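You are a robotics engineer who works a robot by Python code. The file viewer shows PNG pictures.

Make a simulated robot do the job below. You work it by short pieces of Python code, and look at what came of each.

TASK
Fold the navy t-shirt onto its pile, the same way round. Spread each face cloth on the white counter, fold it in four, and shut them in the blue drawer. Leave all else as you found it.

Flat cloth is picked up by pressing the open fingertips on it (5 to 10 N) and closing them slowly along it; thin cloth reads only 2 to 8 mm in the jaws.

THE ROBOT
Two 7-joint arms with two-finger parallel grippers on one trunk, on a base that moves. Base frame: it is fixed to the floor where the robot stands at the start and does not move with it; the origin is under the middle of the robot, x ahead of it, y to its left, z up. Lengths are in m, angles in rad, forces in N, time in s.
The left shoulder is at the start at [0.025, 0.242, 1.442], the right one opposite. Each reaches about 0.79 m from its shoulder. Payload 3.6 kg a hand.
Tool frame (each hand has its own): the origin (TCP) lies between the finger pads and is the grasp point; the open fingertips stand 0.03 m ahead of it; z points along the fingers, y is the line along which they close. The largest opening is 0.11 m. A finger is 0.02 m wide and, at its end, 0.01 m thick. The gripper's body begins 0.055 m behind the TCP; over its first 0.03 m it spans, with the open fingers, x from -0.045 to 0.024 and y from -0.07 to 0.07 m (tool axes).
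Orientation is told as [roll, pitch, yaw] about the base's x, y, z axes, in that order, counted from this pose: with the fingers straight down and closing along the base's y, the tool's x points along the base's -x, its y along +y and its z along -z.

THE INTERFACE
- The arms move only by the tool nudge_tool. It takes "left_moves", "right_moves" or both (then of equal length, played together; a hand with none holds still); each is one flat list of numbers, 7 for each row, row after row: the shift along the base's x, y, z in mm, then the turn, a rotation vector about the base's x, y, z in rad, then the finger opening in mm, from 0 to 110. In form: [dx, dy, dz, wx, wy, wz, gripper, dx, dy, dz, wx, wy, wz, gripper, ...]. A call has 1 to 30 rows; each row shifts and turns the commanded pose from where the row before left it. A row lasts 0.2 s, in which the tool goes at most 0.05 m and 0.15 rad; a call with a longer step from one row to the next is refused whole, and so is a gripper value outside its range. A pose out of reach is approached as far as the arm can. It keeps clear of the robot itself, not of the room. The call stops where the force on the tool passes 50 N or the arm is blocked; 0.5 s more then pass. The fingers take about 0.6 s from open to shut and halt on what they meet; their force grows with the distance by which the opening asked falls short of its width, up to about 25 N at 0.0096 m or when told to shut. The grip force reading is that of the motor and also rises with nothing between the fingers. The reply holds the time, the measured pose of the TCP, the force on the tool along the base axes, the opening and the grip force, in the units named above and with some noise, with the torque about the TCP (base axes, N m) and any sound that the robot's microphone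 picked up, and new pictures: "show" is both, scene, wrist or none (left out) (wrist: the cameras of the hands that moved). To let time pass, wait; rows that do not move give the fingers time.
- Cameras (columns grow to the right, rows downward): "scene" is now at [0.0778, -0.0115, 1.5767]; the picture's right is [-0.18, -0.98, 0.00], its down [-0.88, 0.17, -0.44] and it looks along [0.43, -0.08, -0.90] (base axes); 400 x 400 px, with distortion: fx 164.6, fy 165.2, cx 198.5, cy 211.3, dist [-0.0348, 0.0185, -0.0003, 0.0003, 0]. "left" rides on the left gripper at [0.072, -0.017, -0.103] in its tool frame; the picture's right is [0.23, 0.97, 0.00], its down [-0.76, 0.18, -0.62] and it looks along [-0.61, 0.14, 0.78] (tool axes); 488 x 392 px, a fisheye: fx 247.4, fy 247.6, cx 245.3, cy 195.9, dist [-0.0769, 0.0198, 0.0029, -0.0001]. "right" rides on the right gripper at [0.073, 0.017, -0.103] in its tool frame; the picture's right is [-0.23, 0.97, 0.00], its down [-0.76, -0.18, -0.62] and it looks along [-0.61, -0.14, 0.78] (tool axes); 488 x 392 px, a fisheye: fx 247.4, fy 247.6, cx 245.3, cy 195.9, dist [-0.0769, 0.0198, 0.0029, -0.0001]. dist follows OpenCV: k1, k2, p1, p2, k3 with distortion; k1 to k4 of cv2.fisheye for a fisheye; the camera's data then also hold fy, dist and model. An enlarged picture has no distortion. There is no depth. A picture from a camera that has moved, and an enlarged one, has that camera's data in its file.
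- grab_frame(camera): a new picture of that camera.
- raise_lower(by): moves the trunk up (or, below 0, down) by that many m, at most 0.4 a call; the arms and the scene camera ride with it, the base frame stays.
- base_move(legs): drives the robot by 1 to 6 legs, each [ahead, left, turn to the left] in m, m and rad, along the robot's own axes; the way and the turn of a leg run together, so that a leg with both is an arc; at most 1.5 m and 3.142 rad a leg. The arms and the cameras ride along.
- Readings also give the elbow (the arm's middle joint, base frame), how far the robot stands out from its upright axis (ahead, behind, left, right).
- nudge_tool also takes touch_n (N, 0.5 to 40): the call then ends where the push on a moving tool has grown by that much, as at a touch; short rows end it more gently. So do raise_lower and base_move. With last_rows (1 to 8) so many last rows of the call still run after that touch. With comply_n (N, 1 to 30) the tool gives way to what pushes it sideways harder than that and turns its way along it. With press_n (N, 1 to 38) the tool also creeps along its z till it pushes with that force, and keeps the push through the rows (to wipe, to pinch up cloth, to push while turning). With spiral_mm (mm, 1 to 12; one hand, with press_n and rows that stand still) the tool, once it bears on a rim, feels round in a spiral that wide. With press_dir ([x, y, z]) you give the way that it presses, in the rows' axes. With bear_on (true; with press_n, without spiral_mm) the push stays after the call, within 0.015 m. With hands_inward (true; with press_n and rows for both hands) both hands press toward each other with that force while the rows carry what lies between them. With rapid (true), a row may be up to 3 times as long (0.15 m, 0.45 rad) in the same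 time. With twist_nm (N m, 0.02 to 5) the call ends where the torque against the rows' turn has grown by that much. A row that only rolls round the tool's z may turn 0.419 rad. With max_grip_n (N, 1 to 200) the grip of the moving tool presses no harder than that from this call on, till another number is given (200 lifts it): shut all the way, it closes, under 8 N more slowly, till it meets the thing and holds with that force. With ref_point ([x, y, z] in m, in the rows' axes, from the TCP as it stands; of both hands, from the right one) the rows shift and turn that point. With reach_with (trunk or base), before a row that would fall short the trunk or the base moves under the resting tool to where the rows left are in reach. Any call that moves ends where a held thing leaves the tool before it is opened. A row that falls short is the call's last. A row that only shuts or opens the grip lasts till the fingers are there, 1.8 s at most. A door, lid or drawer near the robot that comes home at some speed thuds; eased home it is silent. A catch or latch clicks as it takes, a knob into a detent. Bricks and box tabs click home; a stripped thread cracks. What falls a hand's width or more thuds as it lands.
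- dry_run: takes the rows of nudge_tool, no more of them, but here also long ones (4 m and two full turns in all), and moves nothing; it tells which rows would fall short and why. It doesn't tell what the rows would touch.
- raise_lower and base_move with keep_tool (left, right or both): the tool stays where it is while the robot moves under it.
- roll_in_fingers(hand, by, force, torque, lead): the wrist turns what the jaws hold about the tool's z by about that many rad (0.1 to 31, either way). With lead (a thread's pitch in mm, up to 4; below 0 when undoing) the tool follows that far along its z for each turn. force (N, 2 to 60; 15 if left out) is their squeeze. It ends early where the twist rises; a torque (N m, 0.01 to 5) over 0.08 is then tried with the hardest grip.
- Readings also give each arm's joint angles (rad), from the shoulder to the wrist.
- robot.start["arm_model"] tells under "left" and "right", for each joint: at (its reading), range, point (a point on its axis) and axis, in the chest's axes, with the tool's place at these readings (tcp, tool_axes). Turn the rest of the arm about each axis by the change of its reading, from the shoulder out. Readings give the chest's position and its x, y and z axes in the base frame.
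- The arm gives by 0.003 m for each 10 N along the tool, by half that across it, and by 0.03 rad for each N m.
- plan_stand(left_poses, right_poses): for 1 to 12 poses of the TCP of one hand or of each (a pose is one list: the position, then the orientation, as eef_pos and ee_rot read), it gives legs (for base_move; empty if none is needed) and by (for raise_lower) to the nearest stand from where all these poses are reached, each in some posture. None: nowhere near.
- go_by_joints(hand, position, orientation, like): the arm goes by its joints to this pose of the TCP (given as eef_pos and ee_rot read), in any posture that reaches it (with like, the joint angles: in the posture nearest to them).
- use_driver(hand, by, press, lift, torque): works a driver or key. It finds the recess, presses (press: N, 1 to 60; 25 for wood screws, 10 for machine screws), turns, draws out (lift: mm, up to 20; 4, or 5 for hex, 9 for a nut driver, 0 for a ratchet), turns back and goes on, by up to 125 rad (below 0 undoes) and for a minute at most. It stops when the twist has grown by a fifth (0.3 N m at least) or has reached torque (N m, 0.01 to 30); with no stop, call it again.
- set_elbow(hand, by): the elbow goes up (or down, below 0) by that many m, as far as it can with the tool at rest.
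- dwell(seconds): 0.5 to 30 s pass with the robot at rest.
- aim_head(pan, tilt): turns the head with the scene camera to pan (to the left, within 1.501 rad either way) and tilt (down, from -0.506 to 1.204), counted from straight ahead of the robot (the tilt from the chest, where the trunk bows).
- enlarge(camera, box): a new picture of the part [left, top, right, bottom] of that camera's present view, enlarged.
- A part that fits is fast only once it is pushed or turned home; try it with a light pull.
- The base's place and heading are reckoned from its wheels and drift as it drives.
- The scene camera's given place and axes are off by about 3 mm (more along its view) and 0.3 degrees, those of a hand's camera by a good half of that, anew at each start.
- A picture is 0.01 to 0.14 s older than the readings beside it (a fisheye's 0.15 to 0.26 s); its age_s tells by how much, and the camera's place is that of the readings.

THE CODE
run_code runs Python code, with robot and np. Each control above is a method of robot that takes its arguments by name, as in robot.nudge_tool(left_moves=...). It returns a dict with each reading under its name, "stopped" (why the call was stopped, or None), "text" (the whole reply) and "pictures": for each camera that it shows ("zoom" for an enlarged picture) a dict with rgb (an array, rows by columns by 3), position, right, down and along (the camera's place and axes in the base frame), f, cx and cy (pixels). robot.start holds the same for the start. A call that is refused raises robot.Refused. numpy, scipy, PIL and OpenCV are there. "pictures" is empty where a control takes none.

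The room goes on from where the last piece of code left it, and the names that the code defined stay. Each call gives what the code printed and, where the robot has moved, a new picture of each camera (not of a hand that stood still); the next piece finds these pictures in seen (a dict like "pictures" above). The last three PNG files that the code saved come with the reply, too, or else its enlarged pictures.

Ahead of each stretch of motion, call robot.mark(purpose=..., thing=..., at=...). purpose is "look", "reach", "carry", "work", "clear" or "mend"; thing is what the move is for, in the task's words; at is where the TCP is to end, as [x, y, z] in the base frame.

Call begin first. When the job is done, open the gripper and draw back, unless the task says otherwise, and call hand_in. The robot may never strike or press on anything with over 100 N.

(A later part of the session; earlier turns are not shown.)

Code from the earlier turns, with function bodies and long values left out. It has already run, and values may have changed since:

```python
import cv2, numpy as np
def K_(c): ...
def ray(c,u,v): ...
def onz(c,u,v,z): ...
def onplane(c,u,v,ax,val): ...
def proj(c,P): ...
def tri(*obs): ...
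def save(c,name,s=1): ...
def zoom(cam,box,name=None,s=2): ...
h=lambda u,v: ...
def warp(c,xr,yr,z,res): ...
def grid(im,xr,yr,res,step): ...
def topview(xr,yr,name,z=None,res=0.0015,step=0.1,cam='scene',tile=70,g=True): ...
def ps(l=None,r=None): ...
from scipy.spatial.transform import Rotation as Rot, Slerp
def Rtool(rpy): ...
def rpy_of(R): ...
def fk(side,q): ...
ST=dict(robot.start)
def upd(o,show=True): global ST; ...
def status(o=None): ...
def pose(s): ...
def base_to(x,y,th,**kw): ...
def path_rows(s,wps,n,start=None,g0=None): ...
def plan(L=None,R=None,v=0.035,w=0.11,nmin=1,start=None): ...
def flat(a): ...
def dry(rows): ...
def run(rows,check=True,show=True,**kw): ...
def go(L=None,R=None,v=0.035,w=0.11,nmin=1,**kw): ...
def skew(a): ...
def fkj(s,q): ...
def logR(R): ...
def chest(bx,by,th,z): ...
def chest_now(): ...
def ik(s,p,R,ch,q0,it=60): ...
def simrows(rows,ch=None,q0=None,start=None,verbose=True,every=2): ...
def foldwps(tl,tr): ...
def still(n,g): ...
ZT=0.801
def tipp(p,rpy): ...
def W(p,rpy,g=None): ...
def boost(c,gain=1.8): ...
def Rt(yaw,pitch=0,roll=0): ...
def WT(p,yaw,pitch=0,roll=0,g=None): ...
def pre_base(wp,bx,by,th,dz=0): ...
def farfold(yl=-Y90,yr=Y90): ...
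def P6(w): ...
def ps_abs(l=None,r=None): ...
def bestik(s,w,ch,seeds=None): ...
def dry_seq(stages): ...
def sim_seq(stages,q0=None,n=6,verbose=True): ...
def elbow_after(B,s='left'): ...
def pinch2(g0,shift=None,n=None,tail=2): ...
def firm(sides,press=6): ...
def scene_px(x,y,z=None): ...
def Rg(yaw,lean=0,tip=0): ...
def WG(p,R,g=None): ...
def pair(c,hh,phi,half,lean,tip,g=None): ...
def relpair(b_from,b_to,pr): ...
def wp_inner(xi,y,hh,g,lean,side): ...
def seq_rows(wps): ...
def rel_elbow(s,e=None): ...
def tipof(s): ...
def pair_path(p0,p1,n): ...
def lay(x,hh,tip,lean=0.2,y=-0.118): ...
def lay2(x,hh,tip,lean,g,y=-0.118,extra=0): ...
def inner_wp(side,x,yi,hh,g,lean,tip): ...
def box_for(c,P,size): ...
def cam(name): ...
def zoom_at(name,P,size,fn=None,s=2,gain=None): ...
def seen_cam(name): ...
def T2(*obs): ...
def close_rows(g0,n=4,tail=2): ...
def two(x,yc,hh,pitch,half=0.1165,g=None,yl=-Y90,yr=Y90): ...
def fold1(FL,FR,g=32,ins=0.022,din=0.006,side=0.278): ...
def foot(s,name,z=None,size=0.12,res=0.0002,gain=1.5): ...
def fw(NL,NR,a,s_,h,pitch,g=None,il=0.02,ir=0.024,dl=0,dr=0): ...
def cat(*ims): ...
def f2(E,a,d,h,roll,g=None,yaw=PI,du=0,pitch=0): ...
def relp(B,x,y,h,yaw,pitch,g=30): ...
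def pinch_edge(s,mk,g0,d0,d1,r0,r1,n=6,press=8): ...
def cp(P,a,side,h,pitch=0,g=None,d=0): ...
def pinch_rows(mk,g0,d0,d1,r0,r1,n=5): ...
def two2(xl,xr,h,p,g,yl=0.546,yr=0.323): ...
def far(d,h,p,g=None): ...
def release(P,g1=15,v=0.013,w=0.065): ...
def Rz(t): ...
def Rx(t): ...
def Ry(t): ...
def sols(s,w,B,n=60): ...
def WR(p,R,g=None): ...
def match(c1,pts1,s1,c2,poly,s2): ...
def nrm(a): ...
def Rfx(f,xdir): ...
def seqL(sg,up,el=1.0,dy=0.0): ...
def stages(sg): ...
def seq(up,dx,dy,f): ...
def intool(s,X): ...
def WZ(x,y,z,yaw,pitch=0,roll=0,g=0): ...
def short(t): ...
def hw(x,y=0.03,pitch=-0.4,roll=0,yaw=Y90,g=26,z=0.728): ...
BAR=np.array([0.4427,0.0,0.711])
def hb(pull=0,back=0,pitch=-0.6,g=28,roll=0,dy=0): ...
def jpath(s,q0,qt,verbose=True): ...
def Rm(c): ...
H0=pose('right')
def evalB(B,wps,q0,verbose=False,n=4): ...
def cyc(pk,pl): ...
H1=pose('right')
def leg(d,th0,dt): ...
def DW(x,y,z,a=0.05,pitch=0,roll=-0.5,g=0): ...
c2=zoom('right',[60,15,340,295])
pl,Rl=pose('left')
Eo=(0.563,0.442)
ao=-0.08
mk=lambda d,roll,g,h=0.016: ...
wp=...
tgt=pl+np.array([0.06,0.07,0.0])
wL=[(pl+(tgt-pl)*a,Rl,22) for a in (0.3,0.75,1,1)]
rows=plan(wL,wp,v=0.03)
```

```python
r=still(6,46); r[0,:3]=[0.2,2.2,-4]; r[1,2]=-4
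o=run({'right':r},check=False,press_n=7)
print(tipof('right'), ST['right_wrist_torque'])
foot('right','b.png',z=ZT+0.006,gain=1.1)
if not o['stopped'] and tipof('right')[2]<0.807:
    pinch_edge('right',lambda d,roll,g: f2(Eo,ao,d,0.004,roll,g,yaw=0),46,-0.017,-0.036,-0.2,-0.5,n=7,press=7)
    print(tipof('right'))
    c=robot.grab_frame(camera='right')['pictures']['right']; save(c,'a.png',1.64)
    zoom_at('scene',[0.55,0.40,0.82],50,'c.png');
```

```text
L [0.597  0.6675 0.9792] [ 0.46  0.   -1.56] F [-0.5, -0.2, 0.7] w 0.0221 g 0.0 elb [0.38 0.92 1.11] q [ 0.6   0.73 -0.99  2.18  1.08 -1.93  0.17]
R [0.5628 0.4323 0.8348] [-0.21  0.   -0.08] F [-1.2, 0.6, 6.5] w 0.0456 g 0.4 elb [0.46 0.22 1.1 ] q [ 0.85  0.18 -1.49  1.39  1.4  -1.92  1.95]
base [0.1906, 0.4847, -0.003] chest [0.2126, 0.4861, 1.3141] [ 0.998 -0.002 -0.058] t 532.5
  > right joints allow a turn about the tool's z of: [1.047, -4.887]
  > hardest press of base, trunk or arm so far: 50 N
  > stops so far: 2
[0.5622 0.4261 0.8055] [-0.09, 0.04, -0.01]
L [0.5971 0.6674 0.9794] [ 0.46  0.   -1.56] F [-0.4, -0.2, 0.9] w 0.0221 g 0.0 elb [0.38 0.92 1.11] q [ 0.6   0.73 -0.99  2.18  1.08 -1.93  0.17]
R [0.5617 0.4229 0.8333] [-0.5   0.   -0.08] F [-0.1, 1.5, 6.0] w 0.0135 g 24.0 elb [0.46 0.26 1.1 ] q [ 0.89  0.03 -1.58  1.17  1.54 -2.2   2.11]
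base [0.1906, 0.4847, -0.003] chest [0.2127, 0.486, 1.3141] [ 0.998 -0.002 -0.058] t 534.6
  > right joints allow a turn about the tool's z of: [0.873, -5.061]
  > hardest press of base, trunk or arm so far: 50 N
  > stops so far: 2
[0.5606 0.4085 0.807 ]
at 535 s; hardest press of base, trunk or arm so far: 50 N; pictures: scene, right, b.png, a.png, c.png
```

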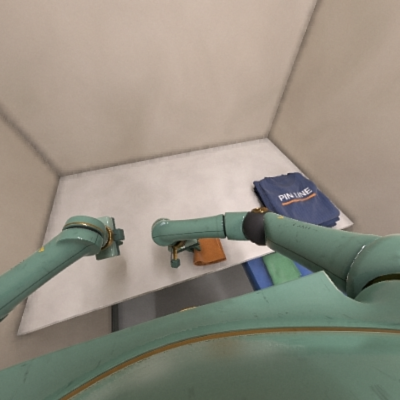

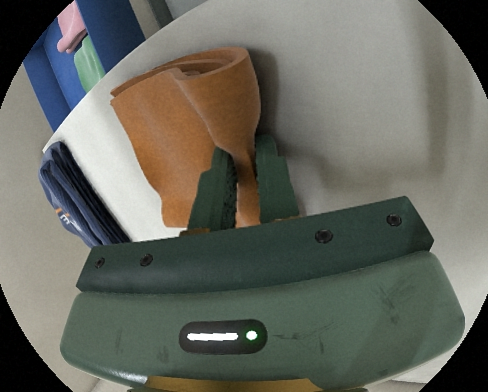

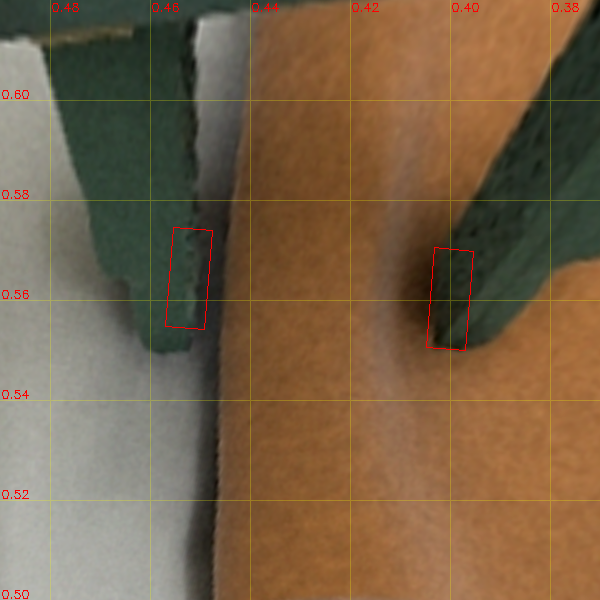

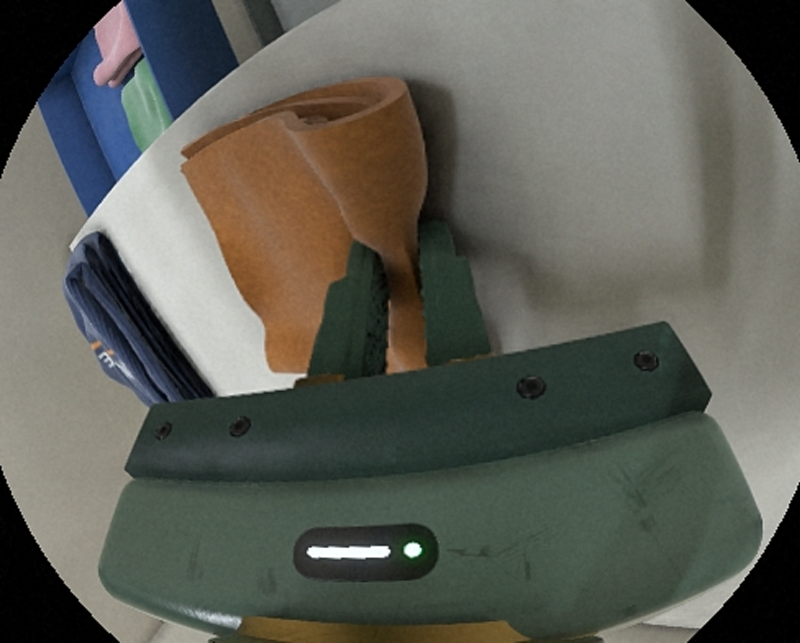

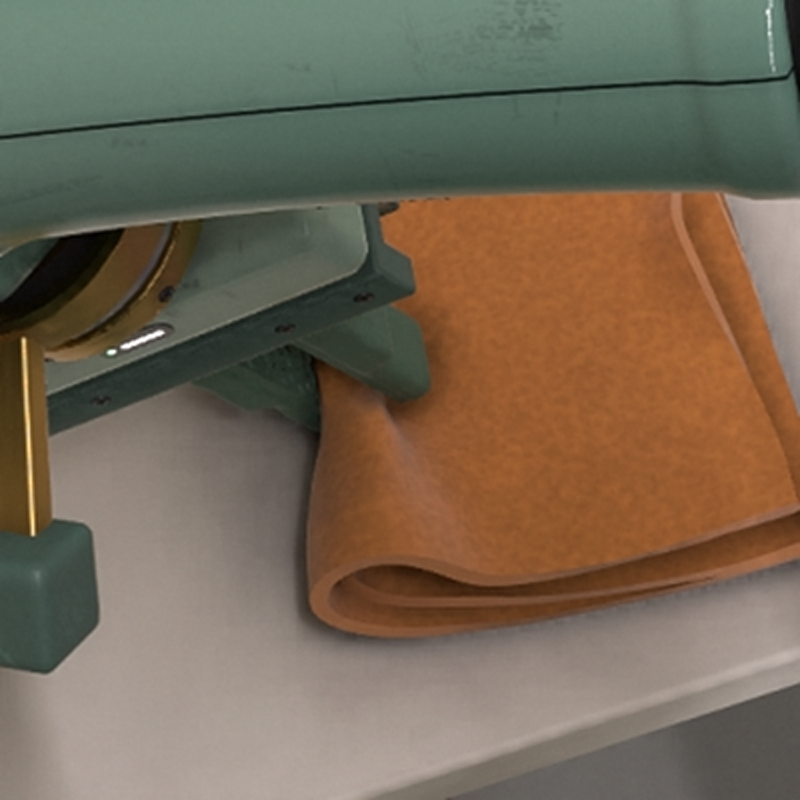

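```python
wp=[DW(0.556,0.378,ZT+0.065,-0.07,0,-0.45),DW(0.525,0.29,ZT+0.135,-0.03,0,-0.38),DW(0.41,0.10,ZT+0.122,0.04,0,-0.3),DW(0.386,-0.08,0.88,0.05,0,-0.38),DW(0.386,-0.19,0.835,0.05,0,-0.48)]
rows=plan(None,wp,v=0.03)
t=dry(rows); print(len(rows['right']),t[:300])
wl=[DW(0.386,-0.2,0.812),DW(0.386,-0.16,0.797),DW(0.387,-0.125,0.772),DW(0.388,-0.098,0.738),DW(0.389,-0.078,0.703,0.05,0,-0.48)]
print(dry_seq([((0.1906,0.4846,-0.003,1.314),None,w) for w in wp+wl])[:300])
if 'every row is in reach' in t:
    robot.mark(purpose='carry',thing='orange face cloth',at=[0.389,-0.065,0.73])
    o=run(rows)
    print(tipof('right'))
    cw=zoom('right',[120,15,380,275]); save(boost(cw,1.3),'a.png',1.64)
    zoom_at('scene',[0.386,-0.19,0.76],56,'c.png');
```

```text
24 every row is in reach
every row is in reach
L [0.5973 0.6672 0.9793] [ 0.46  0.   -1.56] F [-0.5, -0.2, 0.6] w 0.0221 g 0.0 elb [0.38 0.92 1.11] q [ 0.6   0.73 -0.99  2.18  1.08 -1.93  0.17]
R [ 0.385  -0.1773  0.8592] [-0.48  0.    0.05] F [0.0, 0.3, -0.2] w 0.0095 g 25.0 elb [ 0.25 -0.07  1.28] q [ 0.5   1.56 -1.53  1.58  0.89 -0.78  0.92]
base [0.1906, 0.4847, -0.003] chest [0.2129, 0.4855, 1.3142] [ 0.998 -0.002 -0.058] t 539.9
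  > right joints allow a turn about the tool's z of: [1.92, -3.84]
  > hardest press of base, trunk or arm so far: 50 N
  > stops so far: 2
[ 0.3856 -0.1911  0.8326]
at 541 s; hardest press of base, trunk or arm so far: 50 N; pictures: scene, right, a.png, c.png
```

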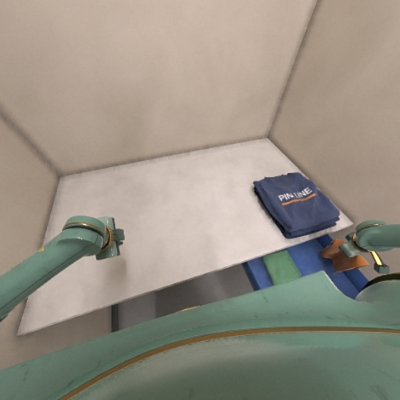

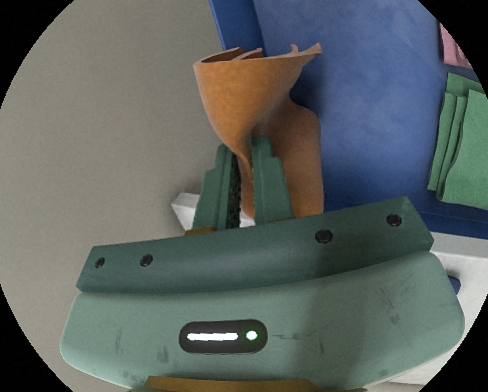

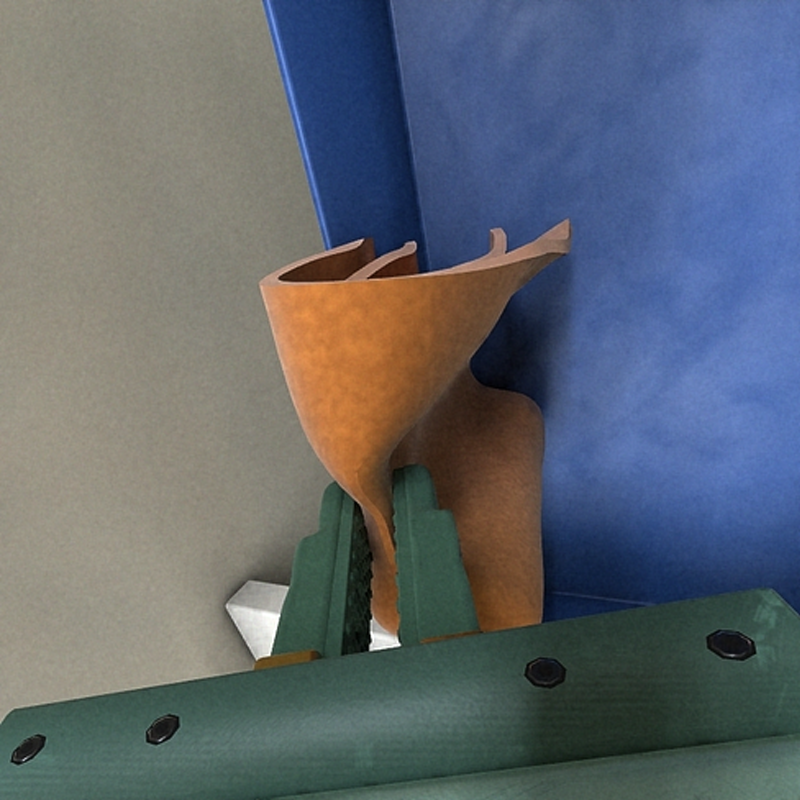

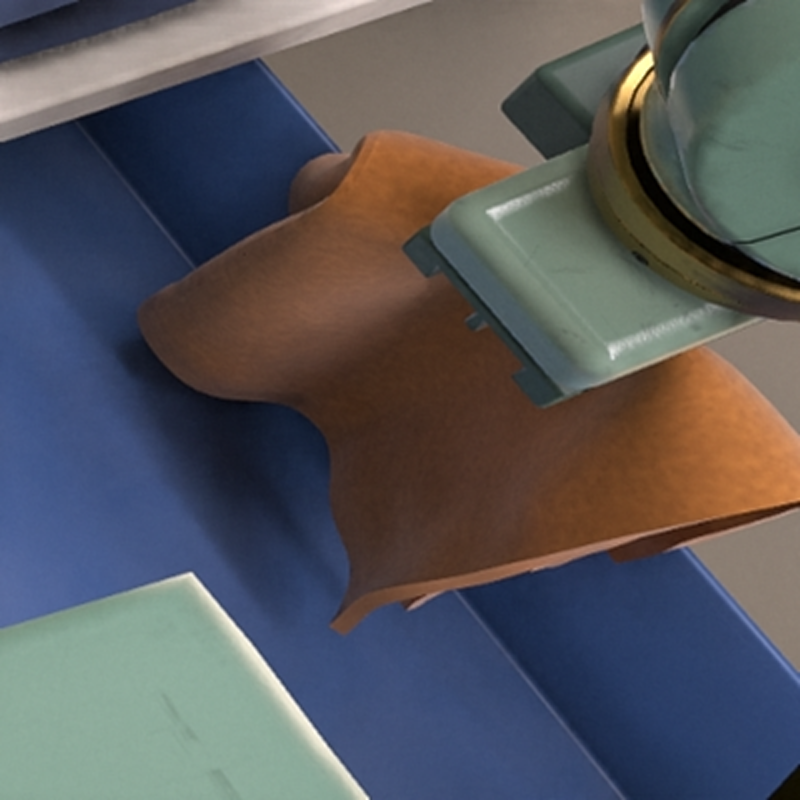

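```python
wl=[DW(0.386,-0.197,0.811),DW(0.386,-0.152,0.797),DW(0.387,-0.112,0.772)]
o=go(None,wl,v=0.018)
print(tipof('right'))
cw=zoom('right',[120,15,380,275]); save(boost(cw,1.3),'a.png',1.64)
zoom_at('scene',[0.386,-0.14,0.73],50,'c.png');
```

```text
L [0.5973 0.667  0.9793] [ 0.46  0.   -1.56] F [-0.5, -0.2, 0.7] w 0.0221 g 0.0 elb [0.38 0.92 1.11] q [ 0.6   0.73 -0.99  2.18  1.08 -1.93  0.17]
R [ 0.3865 -0.0974  0.7988] [-0.5  -0.    0.05] F [0.2, -0.2, -0.1] w 0.0095 g 24.6 elb [ 0.27 -0.05  1.23] q [ 0.51  1.36 -1.63  1.64  0.7  -1.    1.31]
base [0.1906, 0.4847, -0.003] chest [0.213, 0.4856, 1.3141] [ 0.998 -0.002 -0.058] t 542.9
  > right joints allow a turn about the tool's z of: [1.745, -4.538]
  > hardest press of base, trunk or arm so far: 50 N
  > stops so far: 2
[ 0.3873 -0.1119  0.7725]
at 543 s; hardest press of base, trunk or arm so far: 50 N; pictures: scene, right, a.png, c.png
```

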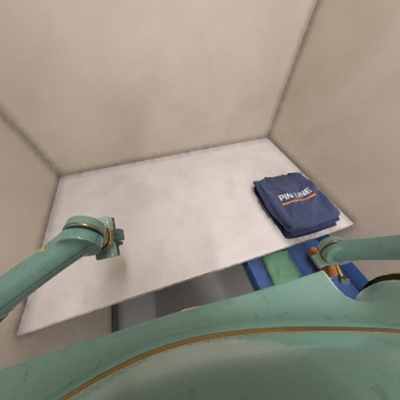

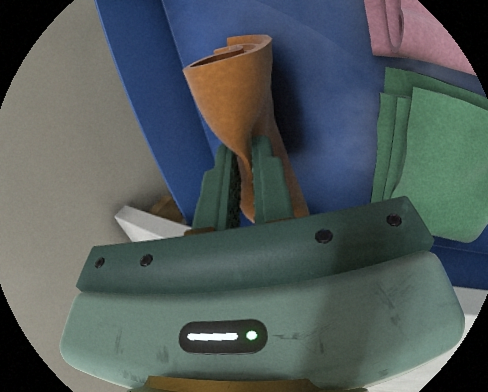

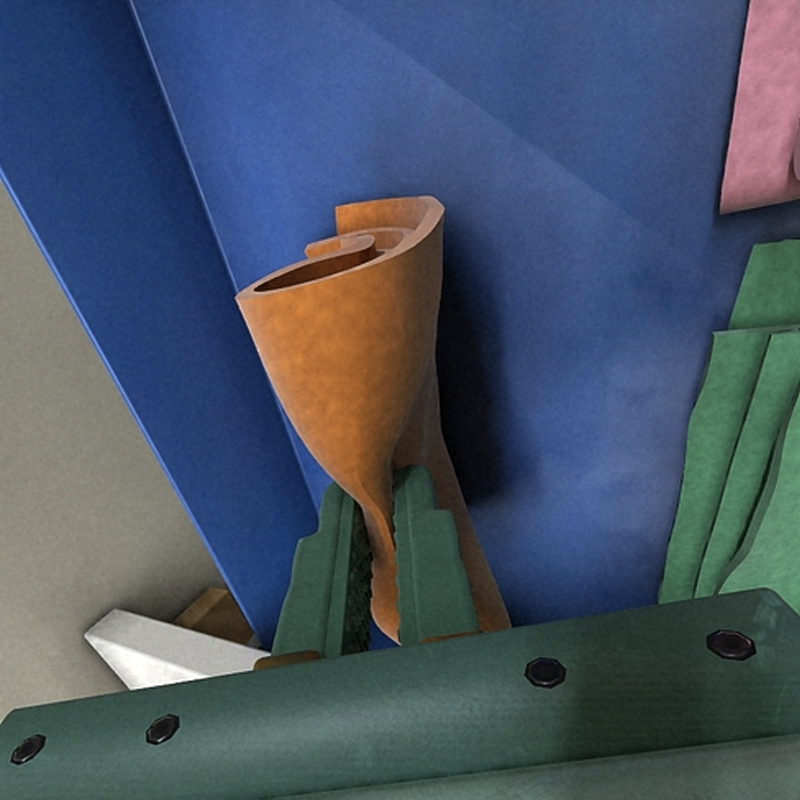

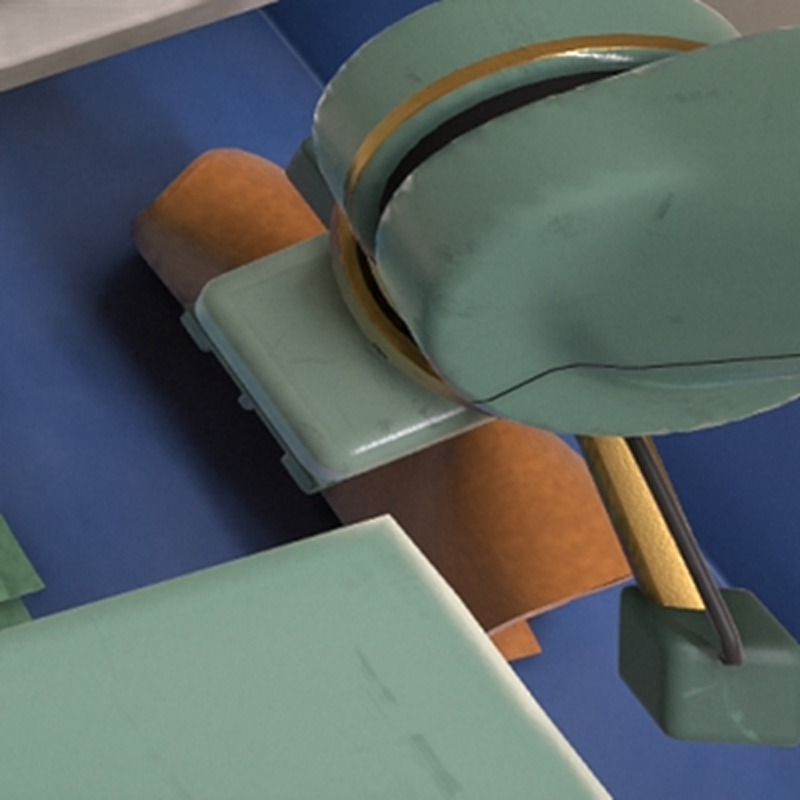

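```python
wl=[DW(0.389,-0.087,0.74,0.04,0,-0.58),DW(0.392,-0.075,0.704,0.03,-0.02,-0.6)]
o=go(None,wl,v=0.014)
print(tipof('right'))
cw=zoom('right',[60,15,340,295]); save(boost(cw,1.3),'a.png',1.64)
```

```text
L [0.5973 0.6673 0.9793] [ 0.46  0.   -1.56] F [-0.5, -0.3, 0.8] w 0.0221 g 0.0 elb [0.38 0.92 1.11] q [ 0.6   0.73 -0.99  2.18  1.08 -1.93  0.17]
R [ 0.3906 -0.0579  0.7288] [-0.6  -0.02  0.04] F [0.4, -0.2, 1.4] w 0.0095 g 25.5 elb [ 0.29 -0.02  1.15] q [ 0.43  1.08 -1.62  1.42  0.61 -1.14  1.51]
base [0.1906, 0.4847, -0.003] chest [0.213, 0.4858, 1.3141] [ 0.998 -0.002 -0.058] t 545.0
  > right joints allow a turn about the tool's z of: [3.316, -4.887]
  > hardest press of base, trunk or arm so far: 50 N
  > stops so far: 2
[ 0.3917 -0.0748  0.704 ]
at 545 s; hardest press of base, trunk or arm so far: 50 N; pictures: scene, right, a.png
```

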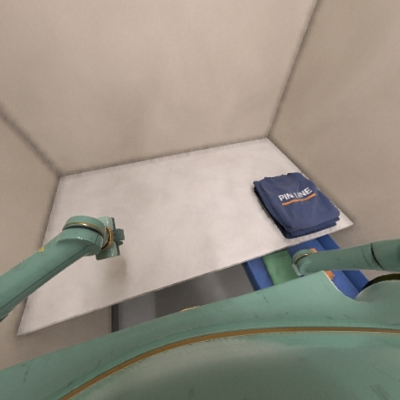

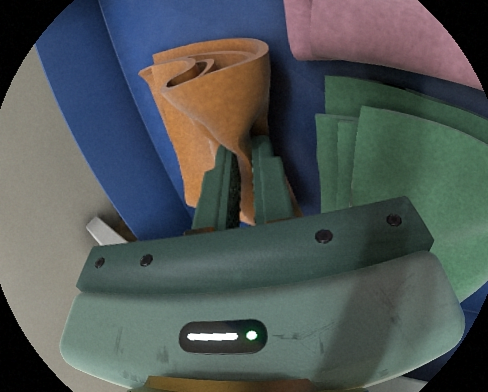

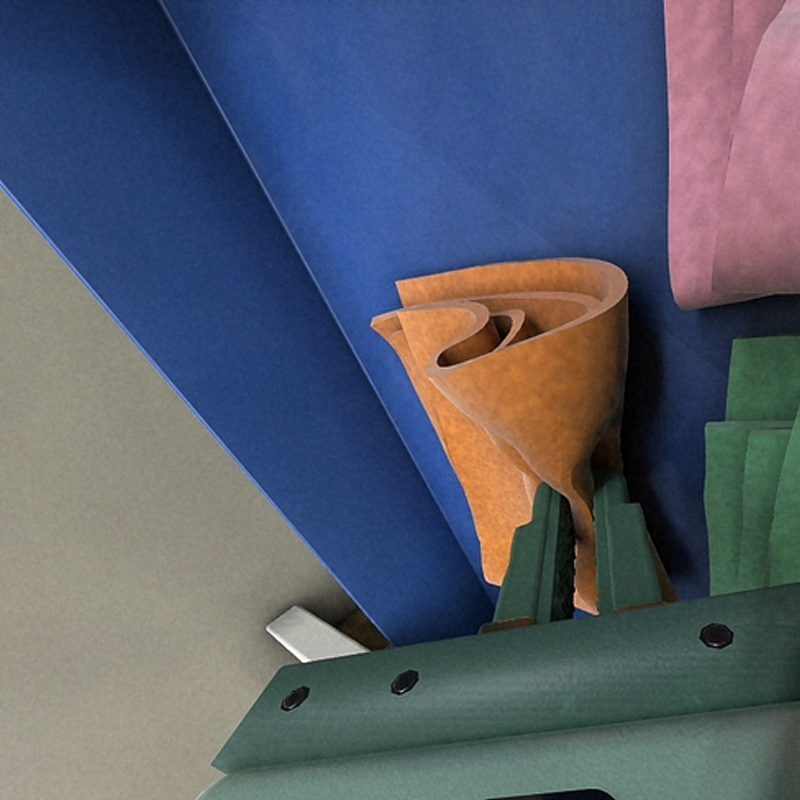

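```python
robot.mark(purpose='clear',thing='orange face cloth',at=[0.39,-0.04,0.80])
wp=[DW(0.392,-0.064,0.707,0.03,-0.02,-0.42,26),DW(0.392,-0.048,0.712,0.03,-0.02,-0.2,50)]
rows=plan(None,wp,v=0.008,w=0.075); rows['right'][0,6]=14; rows['right']=np.r_[rows['right'],still(1,50)]
print(np.round(rows['right'][:,6]))
o=run(rows)
c2=zoom('right',[60,15,340,295]); save(boost(c2,1.4),'a.png',1.64)
topview((0.26,0.54),(-0.24,0.04),'c.png',z=0.696,res=0.00037,step=0.02,cam='right',tile=0);
```

```text
[14. 17. 28. 37. 46. 50. 50.]
L [0.5973 0.6671 0.9793] [ 0.46  0.   -1.56] F [-0.5, -0.2, 0.9] w 0.0221 g 0.1 elb [0.38 0.92 1.11] q [ 0.6   0.73 -0.99  2.18  1.08 -1.93  0.17]
R [ 0.3908 -0.0424  0.7416] [-0.2  -0.02  0.03] F [-0.1, -0.2, -0.2] w 0.0502 g 0.1 elb [ 0.28 -0.04  1.2 ] q [ 0.5   1.24 -1.65  1.48  0.85 -0.63  1.04]
base [0.1906, 0.4847, -0.003] chest [0.213, 0.4856, 1.3141] [ 0.998 -0.002 -0.058] t 546.7
  > right joints allow a turn about the tool's z of: [2.094, -4.538]
  > hardest press of base, trunk or arm so far: 50 N
  > stops so far: 2
at 547 s; hardest press of base, trunk or arm so far: 50 N; pictures: scene, right, a.png, c.png
```

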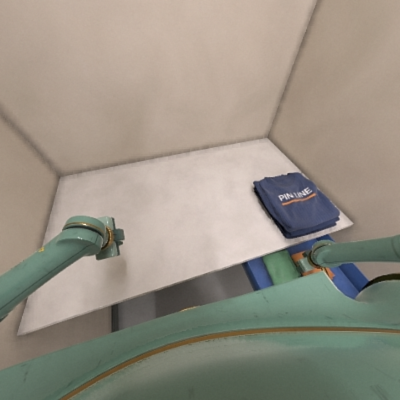

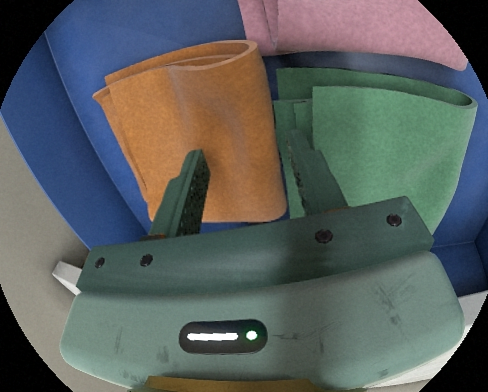

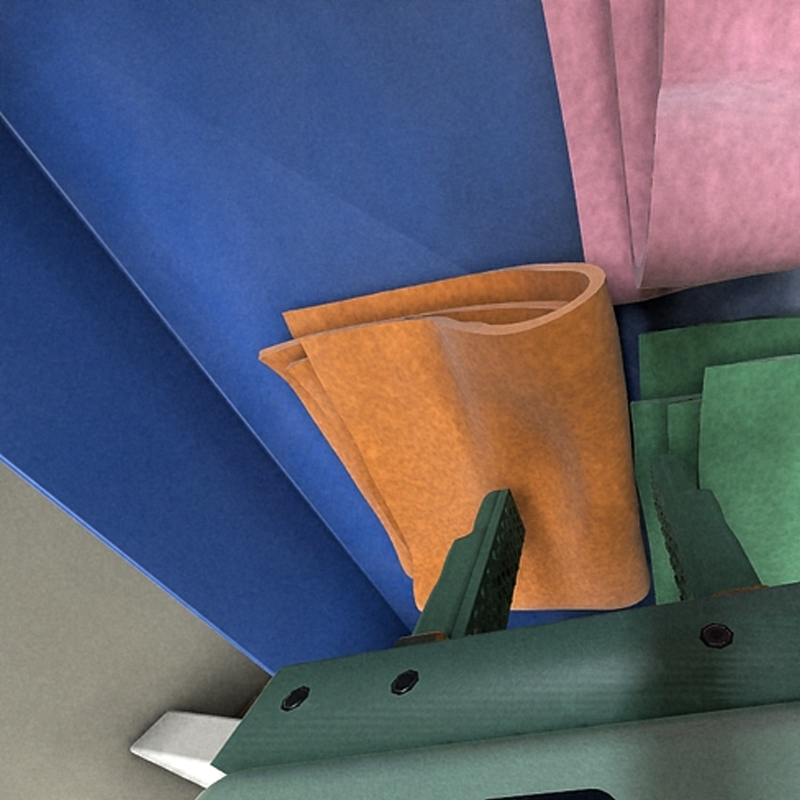

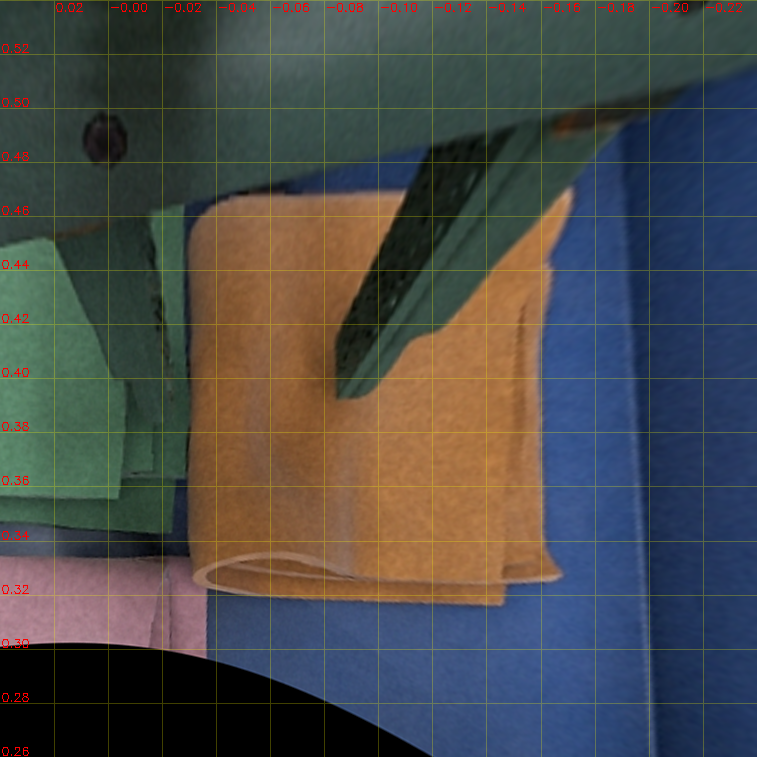

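```python
wp=[DW(0.39,-0.04,0.765,0.03,-0.02,-0.17,50),DW(0.36,-0.025,0.835,0.04,-0.05,-0.08,50)]
o=go(None,wp,v=0.025)
topview((0.16,0.54),(-0.25,0.21),'a.png',z=0.696,res=0.00058,step=0.02,cam='right',tile=0)
cs=zoom_at('scene',[0.40,-0.03,0.70],90,'b.png');
```

```text
L [0.5973 0.6671 0.9792] [ 0.46  0.   -1.56] F [-0.5, -0.2, 0.8] w 0.0221 g 0.1 elb [0.38 0.92 1.11] q [ 0.6   0.73 -0.99  2.18  1.08 -1.93  0.17]
R [ 0.3583 -0.0227  0.8641] [-0.08 -0.05  0.04] F [0.2, -0.3, -0.1] w 0.0502 g 0.0 elb [ 0.23 -0.07  1.31] q [ 0.52  1.66 -1.61  1.98  0.94 -0.62  0.95]
base [0.1906, 0.4847, -0.003] chest [0.2131, 0.4856, 1.3141] [ 0.998 -0.002 -0.058] t 548.5
  > right joints allow a turn about the tool's z of: [2.094, -4.014]
  > hardest press of base, trunk or arm so far: 50 N
  > stops so far: 2
at 548 s; hardest press of base, trunk or arm so far: 50 N; pictures: scene, right, a.png, b.png
```

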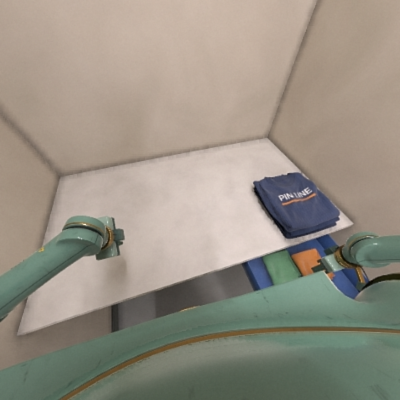

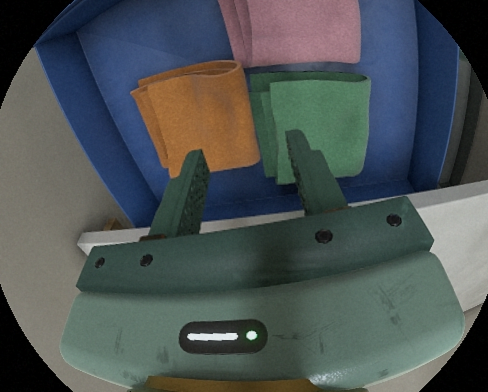

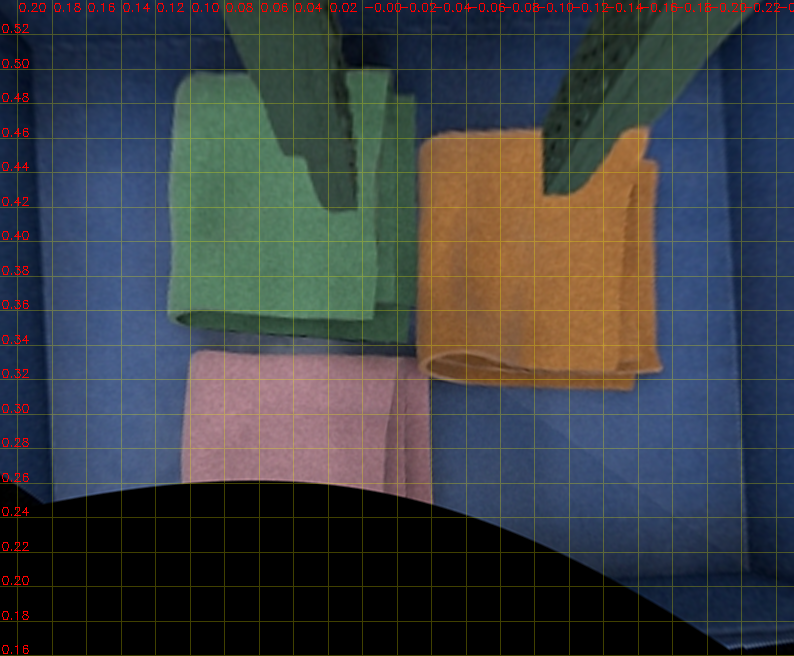

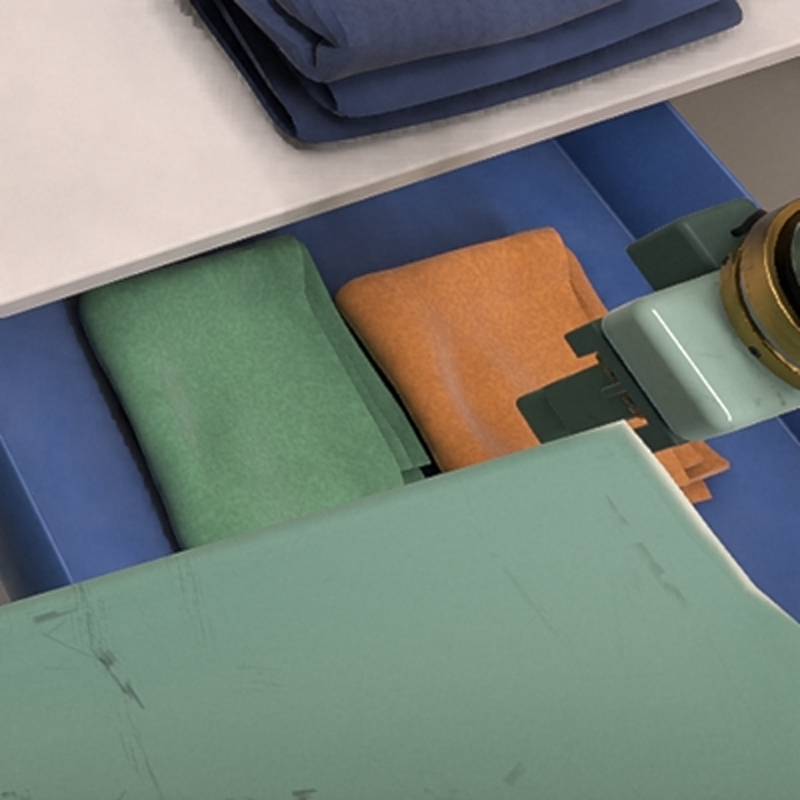

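```python
cwB=zoom('right',[120,30,280,190]); save(boost(cwB,1.5),'a.png',1.64)
save(boost(c2,1.4),'b.png',1.64)
print(cwB['position'],c2['position'])
cwC=zoom('right',[230,30,390,190]); save(boost(cwC,1.5),'c.png',1.64)
```

```text
[ 0.2799 -0.0004  0.9612] [ 0.3155 -0.0075  0.8372]
at 548 s; hardest press of base, trunk or arm so far: 50 N; pictures: a.png, b.png, c.png
```

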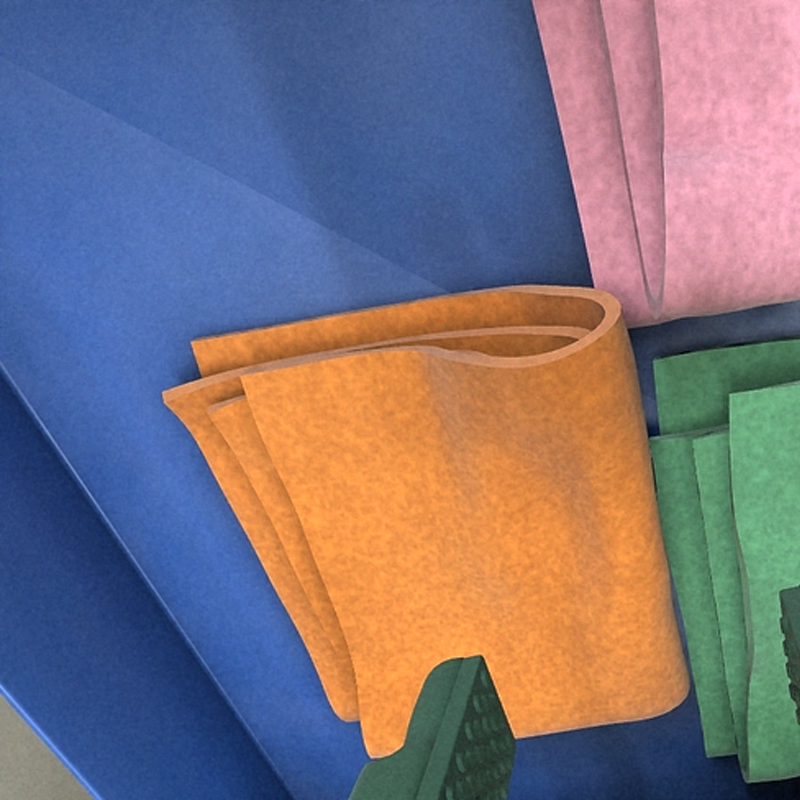

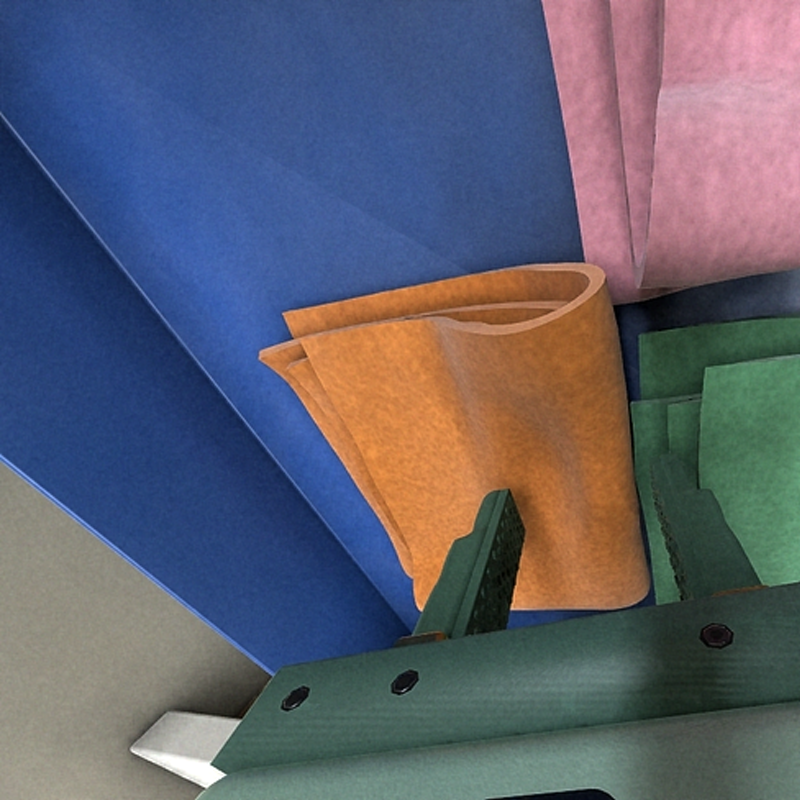

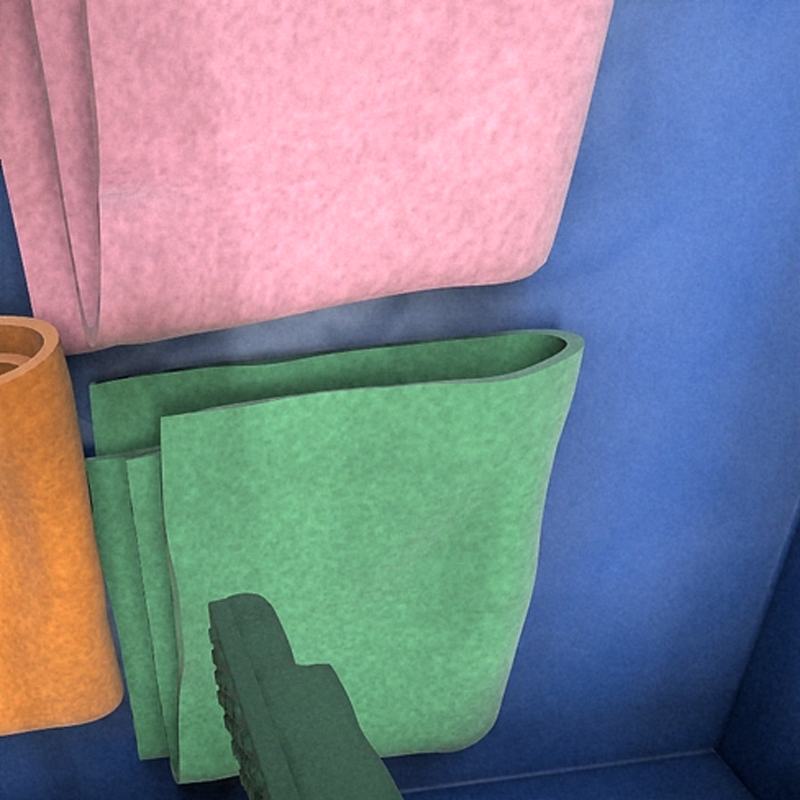

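```python
d=ray(cwB,520/1.64,364/1.64); p=np.array(cwB['position']); print([np.round(p+d*(x-p[0])/d[0],3) for x in (0.325,0.33)], T2((cwB,520,364,1.64),(c2,505,331,1.64)))
aD=0.055; u2=np.array([np.cos(aD),np.sin(aD),0]); v2=np.array([-u2[1],u2[0],0])
BARo=BAR+ (H1[0]-H0[0])*np.array([1,1,0]) + np.array([0.002,-0.003,0]); print(BAR,BARo)
def push(s,dz=0,pitch=-0.4,g=0,dy=-0.012):
    R=Rz(aD)@Rt(0,pitch,0); n=-R[:,0]
    return WR(np.array([BARo[0],BARo[1],0.709+dz])+s*u2+dy*v2-0.016*n+0.018*R[:,2],R,g)
wp=[DW(0.22,-0.022,0.825,0.05,-0.12,0,20),DW(0.105,-0.028,0.785,0.055,-0.28,0,0),push(-0.03,0.02,-0.37),push(-0.018)]
rows=plan(None,wp,v=0.028)
print(len(rows['right']),dry(rows)[:300]); simrows(rows)
print(dry_seq([((0.1906,0.4847,-0.003,1.314),None,w) for w in wp+[push(0.1),push(0.2),push(0.315),push(0.25,0.02),push(0.2,0.12)]])[:400])
```

```text
[array([ 0.325, -0.05 ,  0.752]), array([ 0.33 , -0.055,  0.729])] (array([ 0.3333, -0.0594,  0.7121]), [0.0003, 0.0003])
[0.4427 0.     0.711 ] [ 0.135  -0.0202  0.711 ]
14 right hand would fall short: row 11, 12, 13 (row 11: joint 1, 7 at its end (1 is at the shoulder); short by 0.026 m and 0.035 rad; another posture of the arm reaches the last pose; with reach_with the robot looks for a place from which the rows are in reach)
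r 0 [ 0.34 -0.02  0.86] err 0.000 q [ 0.51  1.68 -1.64  1.99  0.86 -0.57  0.99] elb [ 0.23 -0.07  1.32]
r 2 [ 0.29 -0.02  0.86] err 0.000 q [ 0.52  1.73 -1.85  2.01  0.4  -0.39  1.29] elb [ 0.21 -0.07  1.33]
r 4 [ 0.23 -0.02  0.86] err 0.000 q [ 0.79  1.77 -2.28  1.98 -0.21 -0.3   1.74] elb [ 0.19 -0.07  1.33]
r 6 [ 0.17 -0.02  0.85] err 0.000 q [ 0.77  1.68 -2.54  1.88 -1.03 -0.54  2.67] elb [ 0.2  -0.07  1.31]
r 8 [ 0.11 -0.03  0.83] err 0.000 q [-1.12  1.44 -0.83  1.69 -1.21 -0.81  2.97] elb [ 0.18 -0.06  1.27]
r 10 [ 0.09 -0.03  0.79] err 0.009 q [-1.12  1.21 -0.68  1.5  -1.43 -0.7   2.97] elb [ 0.12 -0.04  1.24]
r 12 [ 0.09 -0.03  0.73] err 0.033 q [-0.92  1.05 -0.76  1.25 -1.52 -0.66  2.97] elb [ 0.07 -0.    1.2 ]
r 13 [ 0.1  -0.03  0.71] err 0.042 q [-0.85  1.04 -0.83  1.21 -1.49 -0.67  2.97] elb [ 0.08 -0.    1.19]
right hand would fall short: row 3, 4, 5 (row 3: joint 1, 7 at its end (1 is at the shoulder); short by 0.069 m and 0.087 rad; another posture of the arm reaches the last pose; with reach_with the robot looks for a place from which the rows are in reach)
at 548 s; hardest press of base, trunk or arm so far: 50 N; pictures: scene
```

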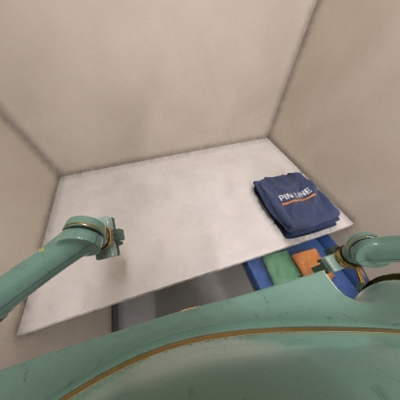

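```python
B0=(0.1906,0.4847,-0.003,1.314)
for B in [(0.03,0.485,-0.003,1.314),(0.0,0.47,-0.003,1.314),(0.0,0.45,-0.003,1.314),(0.05,0.485,-0.003,1.314)]:
    W_=[DW(0.105,-0.028,0.79,0.055,-0.28,0,0),push(-0.03,0.02,-0.37),push(-0.018),push(0.1),push(0.2),push(0.315),push(0.25,0.02),push(0.2,0.12)]
    print(B,dry_seq([(B,None,w) for w in W_])[:300])
    w_,m_,el=evalB(B,W_,ST['right_joint angles']); print('  ',round(w_,3),round(m_,2))
evalB((0.0,0.47,-0.003,1.314),W_,ST['right_joint angles'],True);
```

```text
(0.03, 0.485, -0.003, 1.314) every row is in reach
   0.001 0.03
(0.0, 0.47, -0.003, 1.314) every row is in reach
   0.0 0.03
(0.0, 0.45, -0.003, 1.314) every row is in reach
   0.0 0.03
(0.05, 0.485, -0.003, 1.314) right hand would fall short: row 3 (row 3: joint 7 at its end (1 is at the shoulder); short by 0.003 m and 0.0 rad; another posture of the arm reaches the last pose; with reach_with the robot looks for a place from which the rows are in reach)
   0.003 0.03
0 err 0.000 q [ 0.59  1.58 -2.08  1.86 -0.68 -0.43  2.37] elb [ 0.04 -0.08  1.29] rel [ 0.02 -0.55 -0.03]
1 err 0.000 q [ 0.42  1.26 -2.11  1.48 -1.   -0.67  2.96] elb [ 0.07 -0.06  1.2 ] rel [ 0.05 -0.53 -0.12]
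2 err 0.000 q [ 0.22  1.21 -1.84  1.37 -1.09 -0.61  2.97] elb [ 0.05 -0.05  1.18] rel [ 0.04 -0.52 -0.14]
3 err 0.000 q [ 0.48  1.16 -1.84  1.33 -0.9  -0.32  2.66] elb [ 0.09 -0.05  1.17] rel [ 0.08 -0.52 -0.14]
4 err 0.000 q [ 0.75  1.02 -2.    1.16 -0.68 -0.13  2.48] elb [ 0.15 -0.02  1.16] rel [ 0.14 -0.49 -0.14]
5 err 0.000 q [ 0.82  0.75 -1.92  0.68 -0.7   0.22  2.36] elb [0.2  0.04 1.13] rel [ 0.19 -0.43 -0.18]
6 err 0.000 q [ 0.98  0.95 -2.23  1.12 -0.65 -0.08  2.57] elb [ 0.19 -0.01  1.18] rel [ 0.17 -0.48 -0.13]
7 err 0.000 q [ 1.44  1.31 -2.54  1.67  0.21 -0.26  1.66] elb [ 0.13 -0.07  1.27] rel [ 0.11 -0.54 -0.04]
at 548 s; hardest press of base, trunk or arm so far: 50 N; pictures: scene
```

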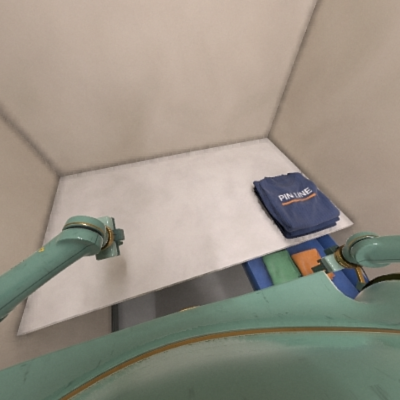

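```python
def push(s,dz=0,pitch=-0.35,g=0,dy=-0.012,roll=-0.35):
    R=Rz(aD)@Rot.from_euler('y',pitch).as_matrix()@Rt(0,0,roll); n=-R[:,0]
    return WR(np.array([BARo[0],BARo[1],0.709+dz])+s*u2+dy*v2-0.016*n+0.018*R[:,2],R,g)
for B in [(-0.03,0.45,-0.003,1.314),(-0.02,0.42,-0.003,1.314),(0.0,0.45,-0.003,1.314)]:
    W_=[push(-0.035,0.09,-0.2,roll=-0.25),push(-0.03,0.02,-0.3),push(-0.018),push(0.1),push(0.2),push(0.315),push(0.25,0.02),push(0.2,0.12)]
    print(B,dry_seq([(B,None,w) for w in W_])[:300])
    evalB(B,W_,ST['right_joint angles'],True);
```

```text
(-0.03, 0.45, -0.003, 1.314) every row is in reach
0 err 0.000 q [ 0.4   1.47 -1.83  1.97  0.06 -0.87  1.92] elb [ 0.02 -0.1   1.25] rel [ 0.04 -0.55 -0.06]
1 err 0.000 q [ 0.3   1.2  -1.82  1.68 -0.07 -1.01  2.2 ] elb [ 0.04 -0.07  1.18] rel [ 0.05 -0.52 -0.14]
2 err 0.000 q [ 0.28  1.13 -1.8   1.57 -0.14 -0.99  2.26] elb [ 0.04 -0.06  1.16] rel [ 0.06 -0.51 -0.16]
3 err 0.000 q [ 0.53  1.05 -1.79  1.47  0.15 -0.87  1.93] elb [ 0.08 -0.05  1.15] rel [ 0.1  -0.5  -0.16]
4 err 0.000 q [ 0.72  0.91 -1.82  1.25  0.42 -0.76  1.65] elb [ 0.13 -0.02  1.14] rel [ 0.16 -0.47 -0.17]
5 err 0.000 q [ 0.87  0.61 -1.92  0.73  0.88 -0.54  1.17] elb [0.2  0.05 1.12] rel [ 0.22 -0.4  -0.18]
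6 err 0.000 q [ 0.85  0.86 -1.88  1.19  0.6  -0.74  1.51] elb [ 0.16 -0.01  1.15] rel [ 0.18 -0.46 -0.15]
7 err 0.000 q [ 0.96  1.22 -1.87  1.76  0.63 -1.02  1.57] elb [ 0.11 -0.08  1.22] rel [ 0.12 -0.53 -0.08]
(-0.02, 0.42, -0.003, 1.314) every row is in reach
0 err 0.000 q [ 0.38  1.43 -1.84  2.03  0.08 -1.    1.98] elb [ 0.03 -0.13  1.24] rel [ 0.04 -0.55 -0.07]
1 err 0.000 q [ 0.28  1.16 -1.82  1.73 -0.03 -1.13  2.22] elb [ 0.05 -0.1   1.16] rel [ 0.05 -0.52 -0.15]
2 err 0.000 q [ 0.27  1.09 -1.81  1.62 -0.09 -1.11  2.28] elb [ 0.05 -0.09  1.15] rel [ 0.06 -0.51 -0.16]
3 err 0.000 q [ 0.5   1.02 -1.78  1.54  0.18 -0.98  1.97] elb [ 0.09 -0.07  1.14] rel [ 0.1  -0.49 -0.17]
4 err 0.000 q [ 0.69  0.89 -1.79  1.33  0.42 -0.88  1.71] elb [ 0.14 -0.05  1.13] rel [ 0.15 -0.47 -0.17]
5 err 0.000 q [ 0.85  0.63 -1.84  0.88  0.76 -0.68  1.31] elb [0.2  0.02 1.12] rel [ 0.22 -0.4  -0.18]
6 err 0.000 q [ 0.8   0.86 -1.81  1.28  0.57 -0.86  1.57] elb [ 0.17 -0.04  1.14] rel [ 0.18 -0.46 -0.16]
7 err 0.000 q [ 0.88  1.2  -1.8   1.84  0.62 -1.14  1.65] elb [ 0.12 -0.1   1.21] rel [ 0.12 -0.52 -0.09]
(0.0, 0.45, -0.003, 1.314) every row is in reach
0 err 0.000 q [ 0.37  1.47 -1.89  1.98 -0.06 -0.9   2.05] elb [ 0.05 -0.1   1.25] rel [ 0.03 -0.55 -0.06]
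1 err 0.000 q [ 0.28  1.2  -1.88  1.68 -0.13 -1.06  2.31] elb [ 0.06 -0.07  1.17] rel [ 0.05 -0.52 -0.14]
2 err 0.000 q [ 0.26  1.12 -1.86  1.57 -0.19 -1.04  2.38] elb [ 0.06 -0.06  1.15] rel [ 0.05 -0.51 -0.16]
3 err 0.000 q [ 0.5   1.07 -1.84  1.51  0.08 -0.91  2.04] elb [ 0.11 -0.05  1.15] rel [ 0.1  -0.5  -0.16]
4 err 0.000 q [ 0.7   0.95 -1.86  1.33  0.34 -0.8   1.77] elb [ 0.15 -0.03  1.14] rel [ 0.14 -0.48 -0.16]
5 err 0.000 q [ 0.87  0.7  -1.94  0.92  0.72 -0.61  1.38] elb [0.22 0.03 1.13] rel [ 0.21 -0.42 -0.17]
6 err 0.000 q [ 0.82  0.92 -1.9   1.3   0.51 -0.79  1.63] elb [ 0.18 -0.02  1.15] rel [ 0.17 -0.47 -0.15]
7 err 0.000 q [ 0.92  1.27 -1.89  1.84  0.55 -1.04  1.65] elb [ 0.12 -0.08  1.23] rel [ 0.11 -0.53 -0.08]
at 548 s; hardest press of base, trunk or arm so far: 50 N; pictures: scene
```

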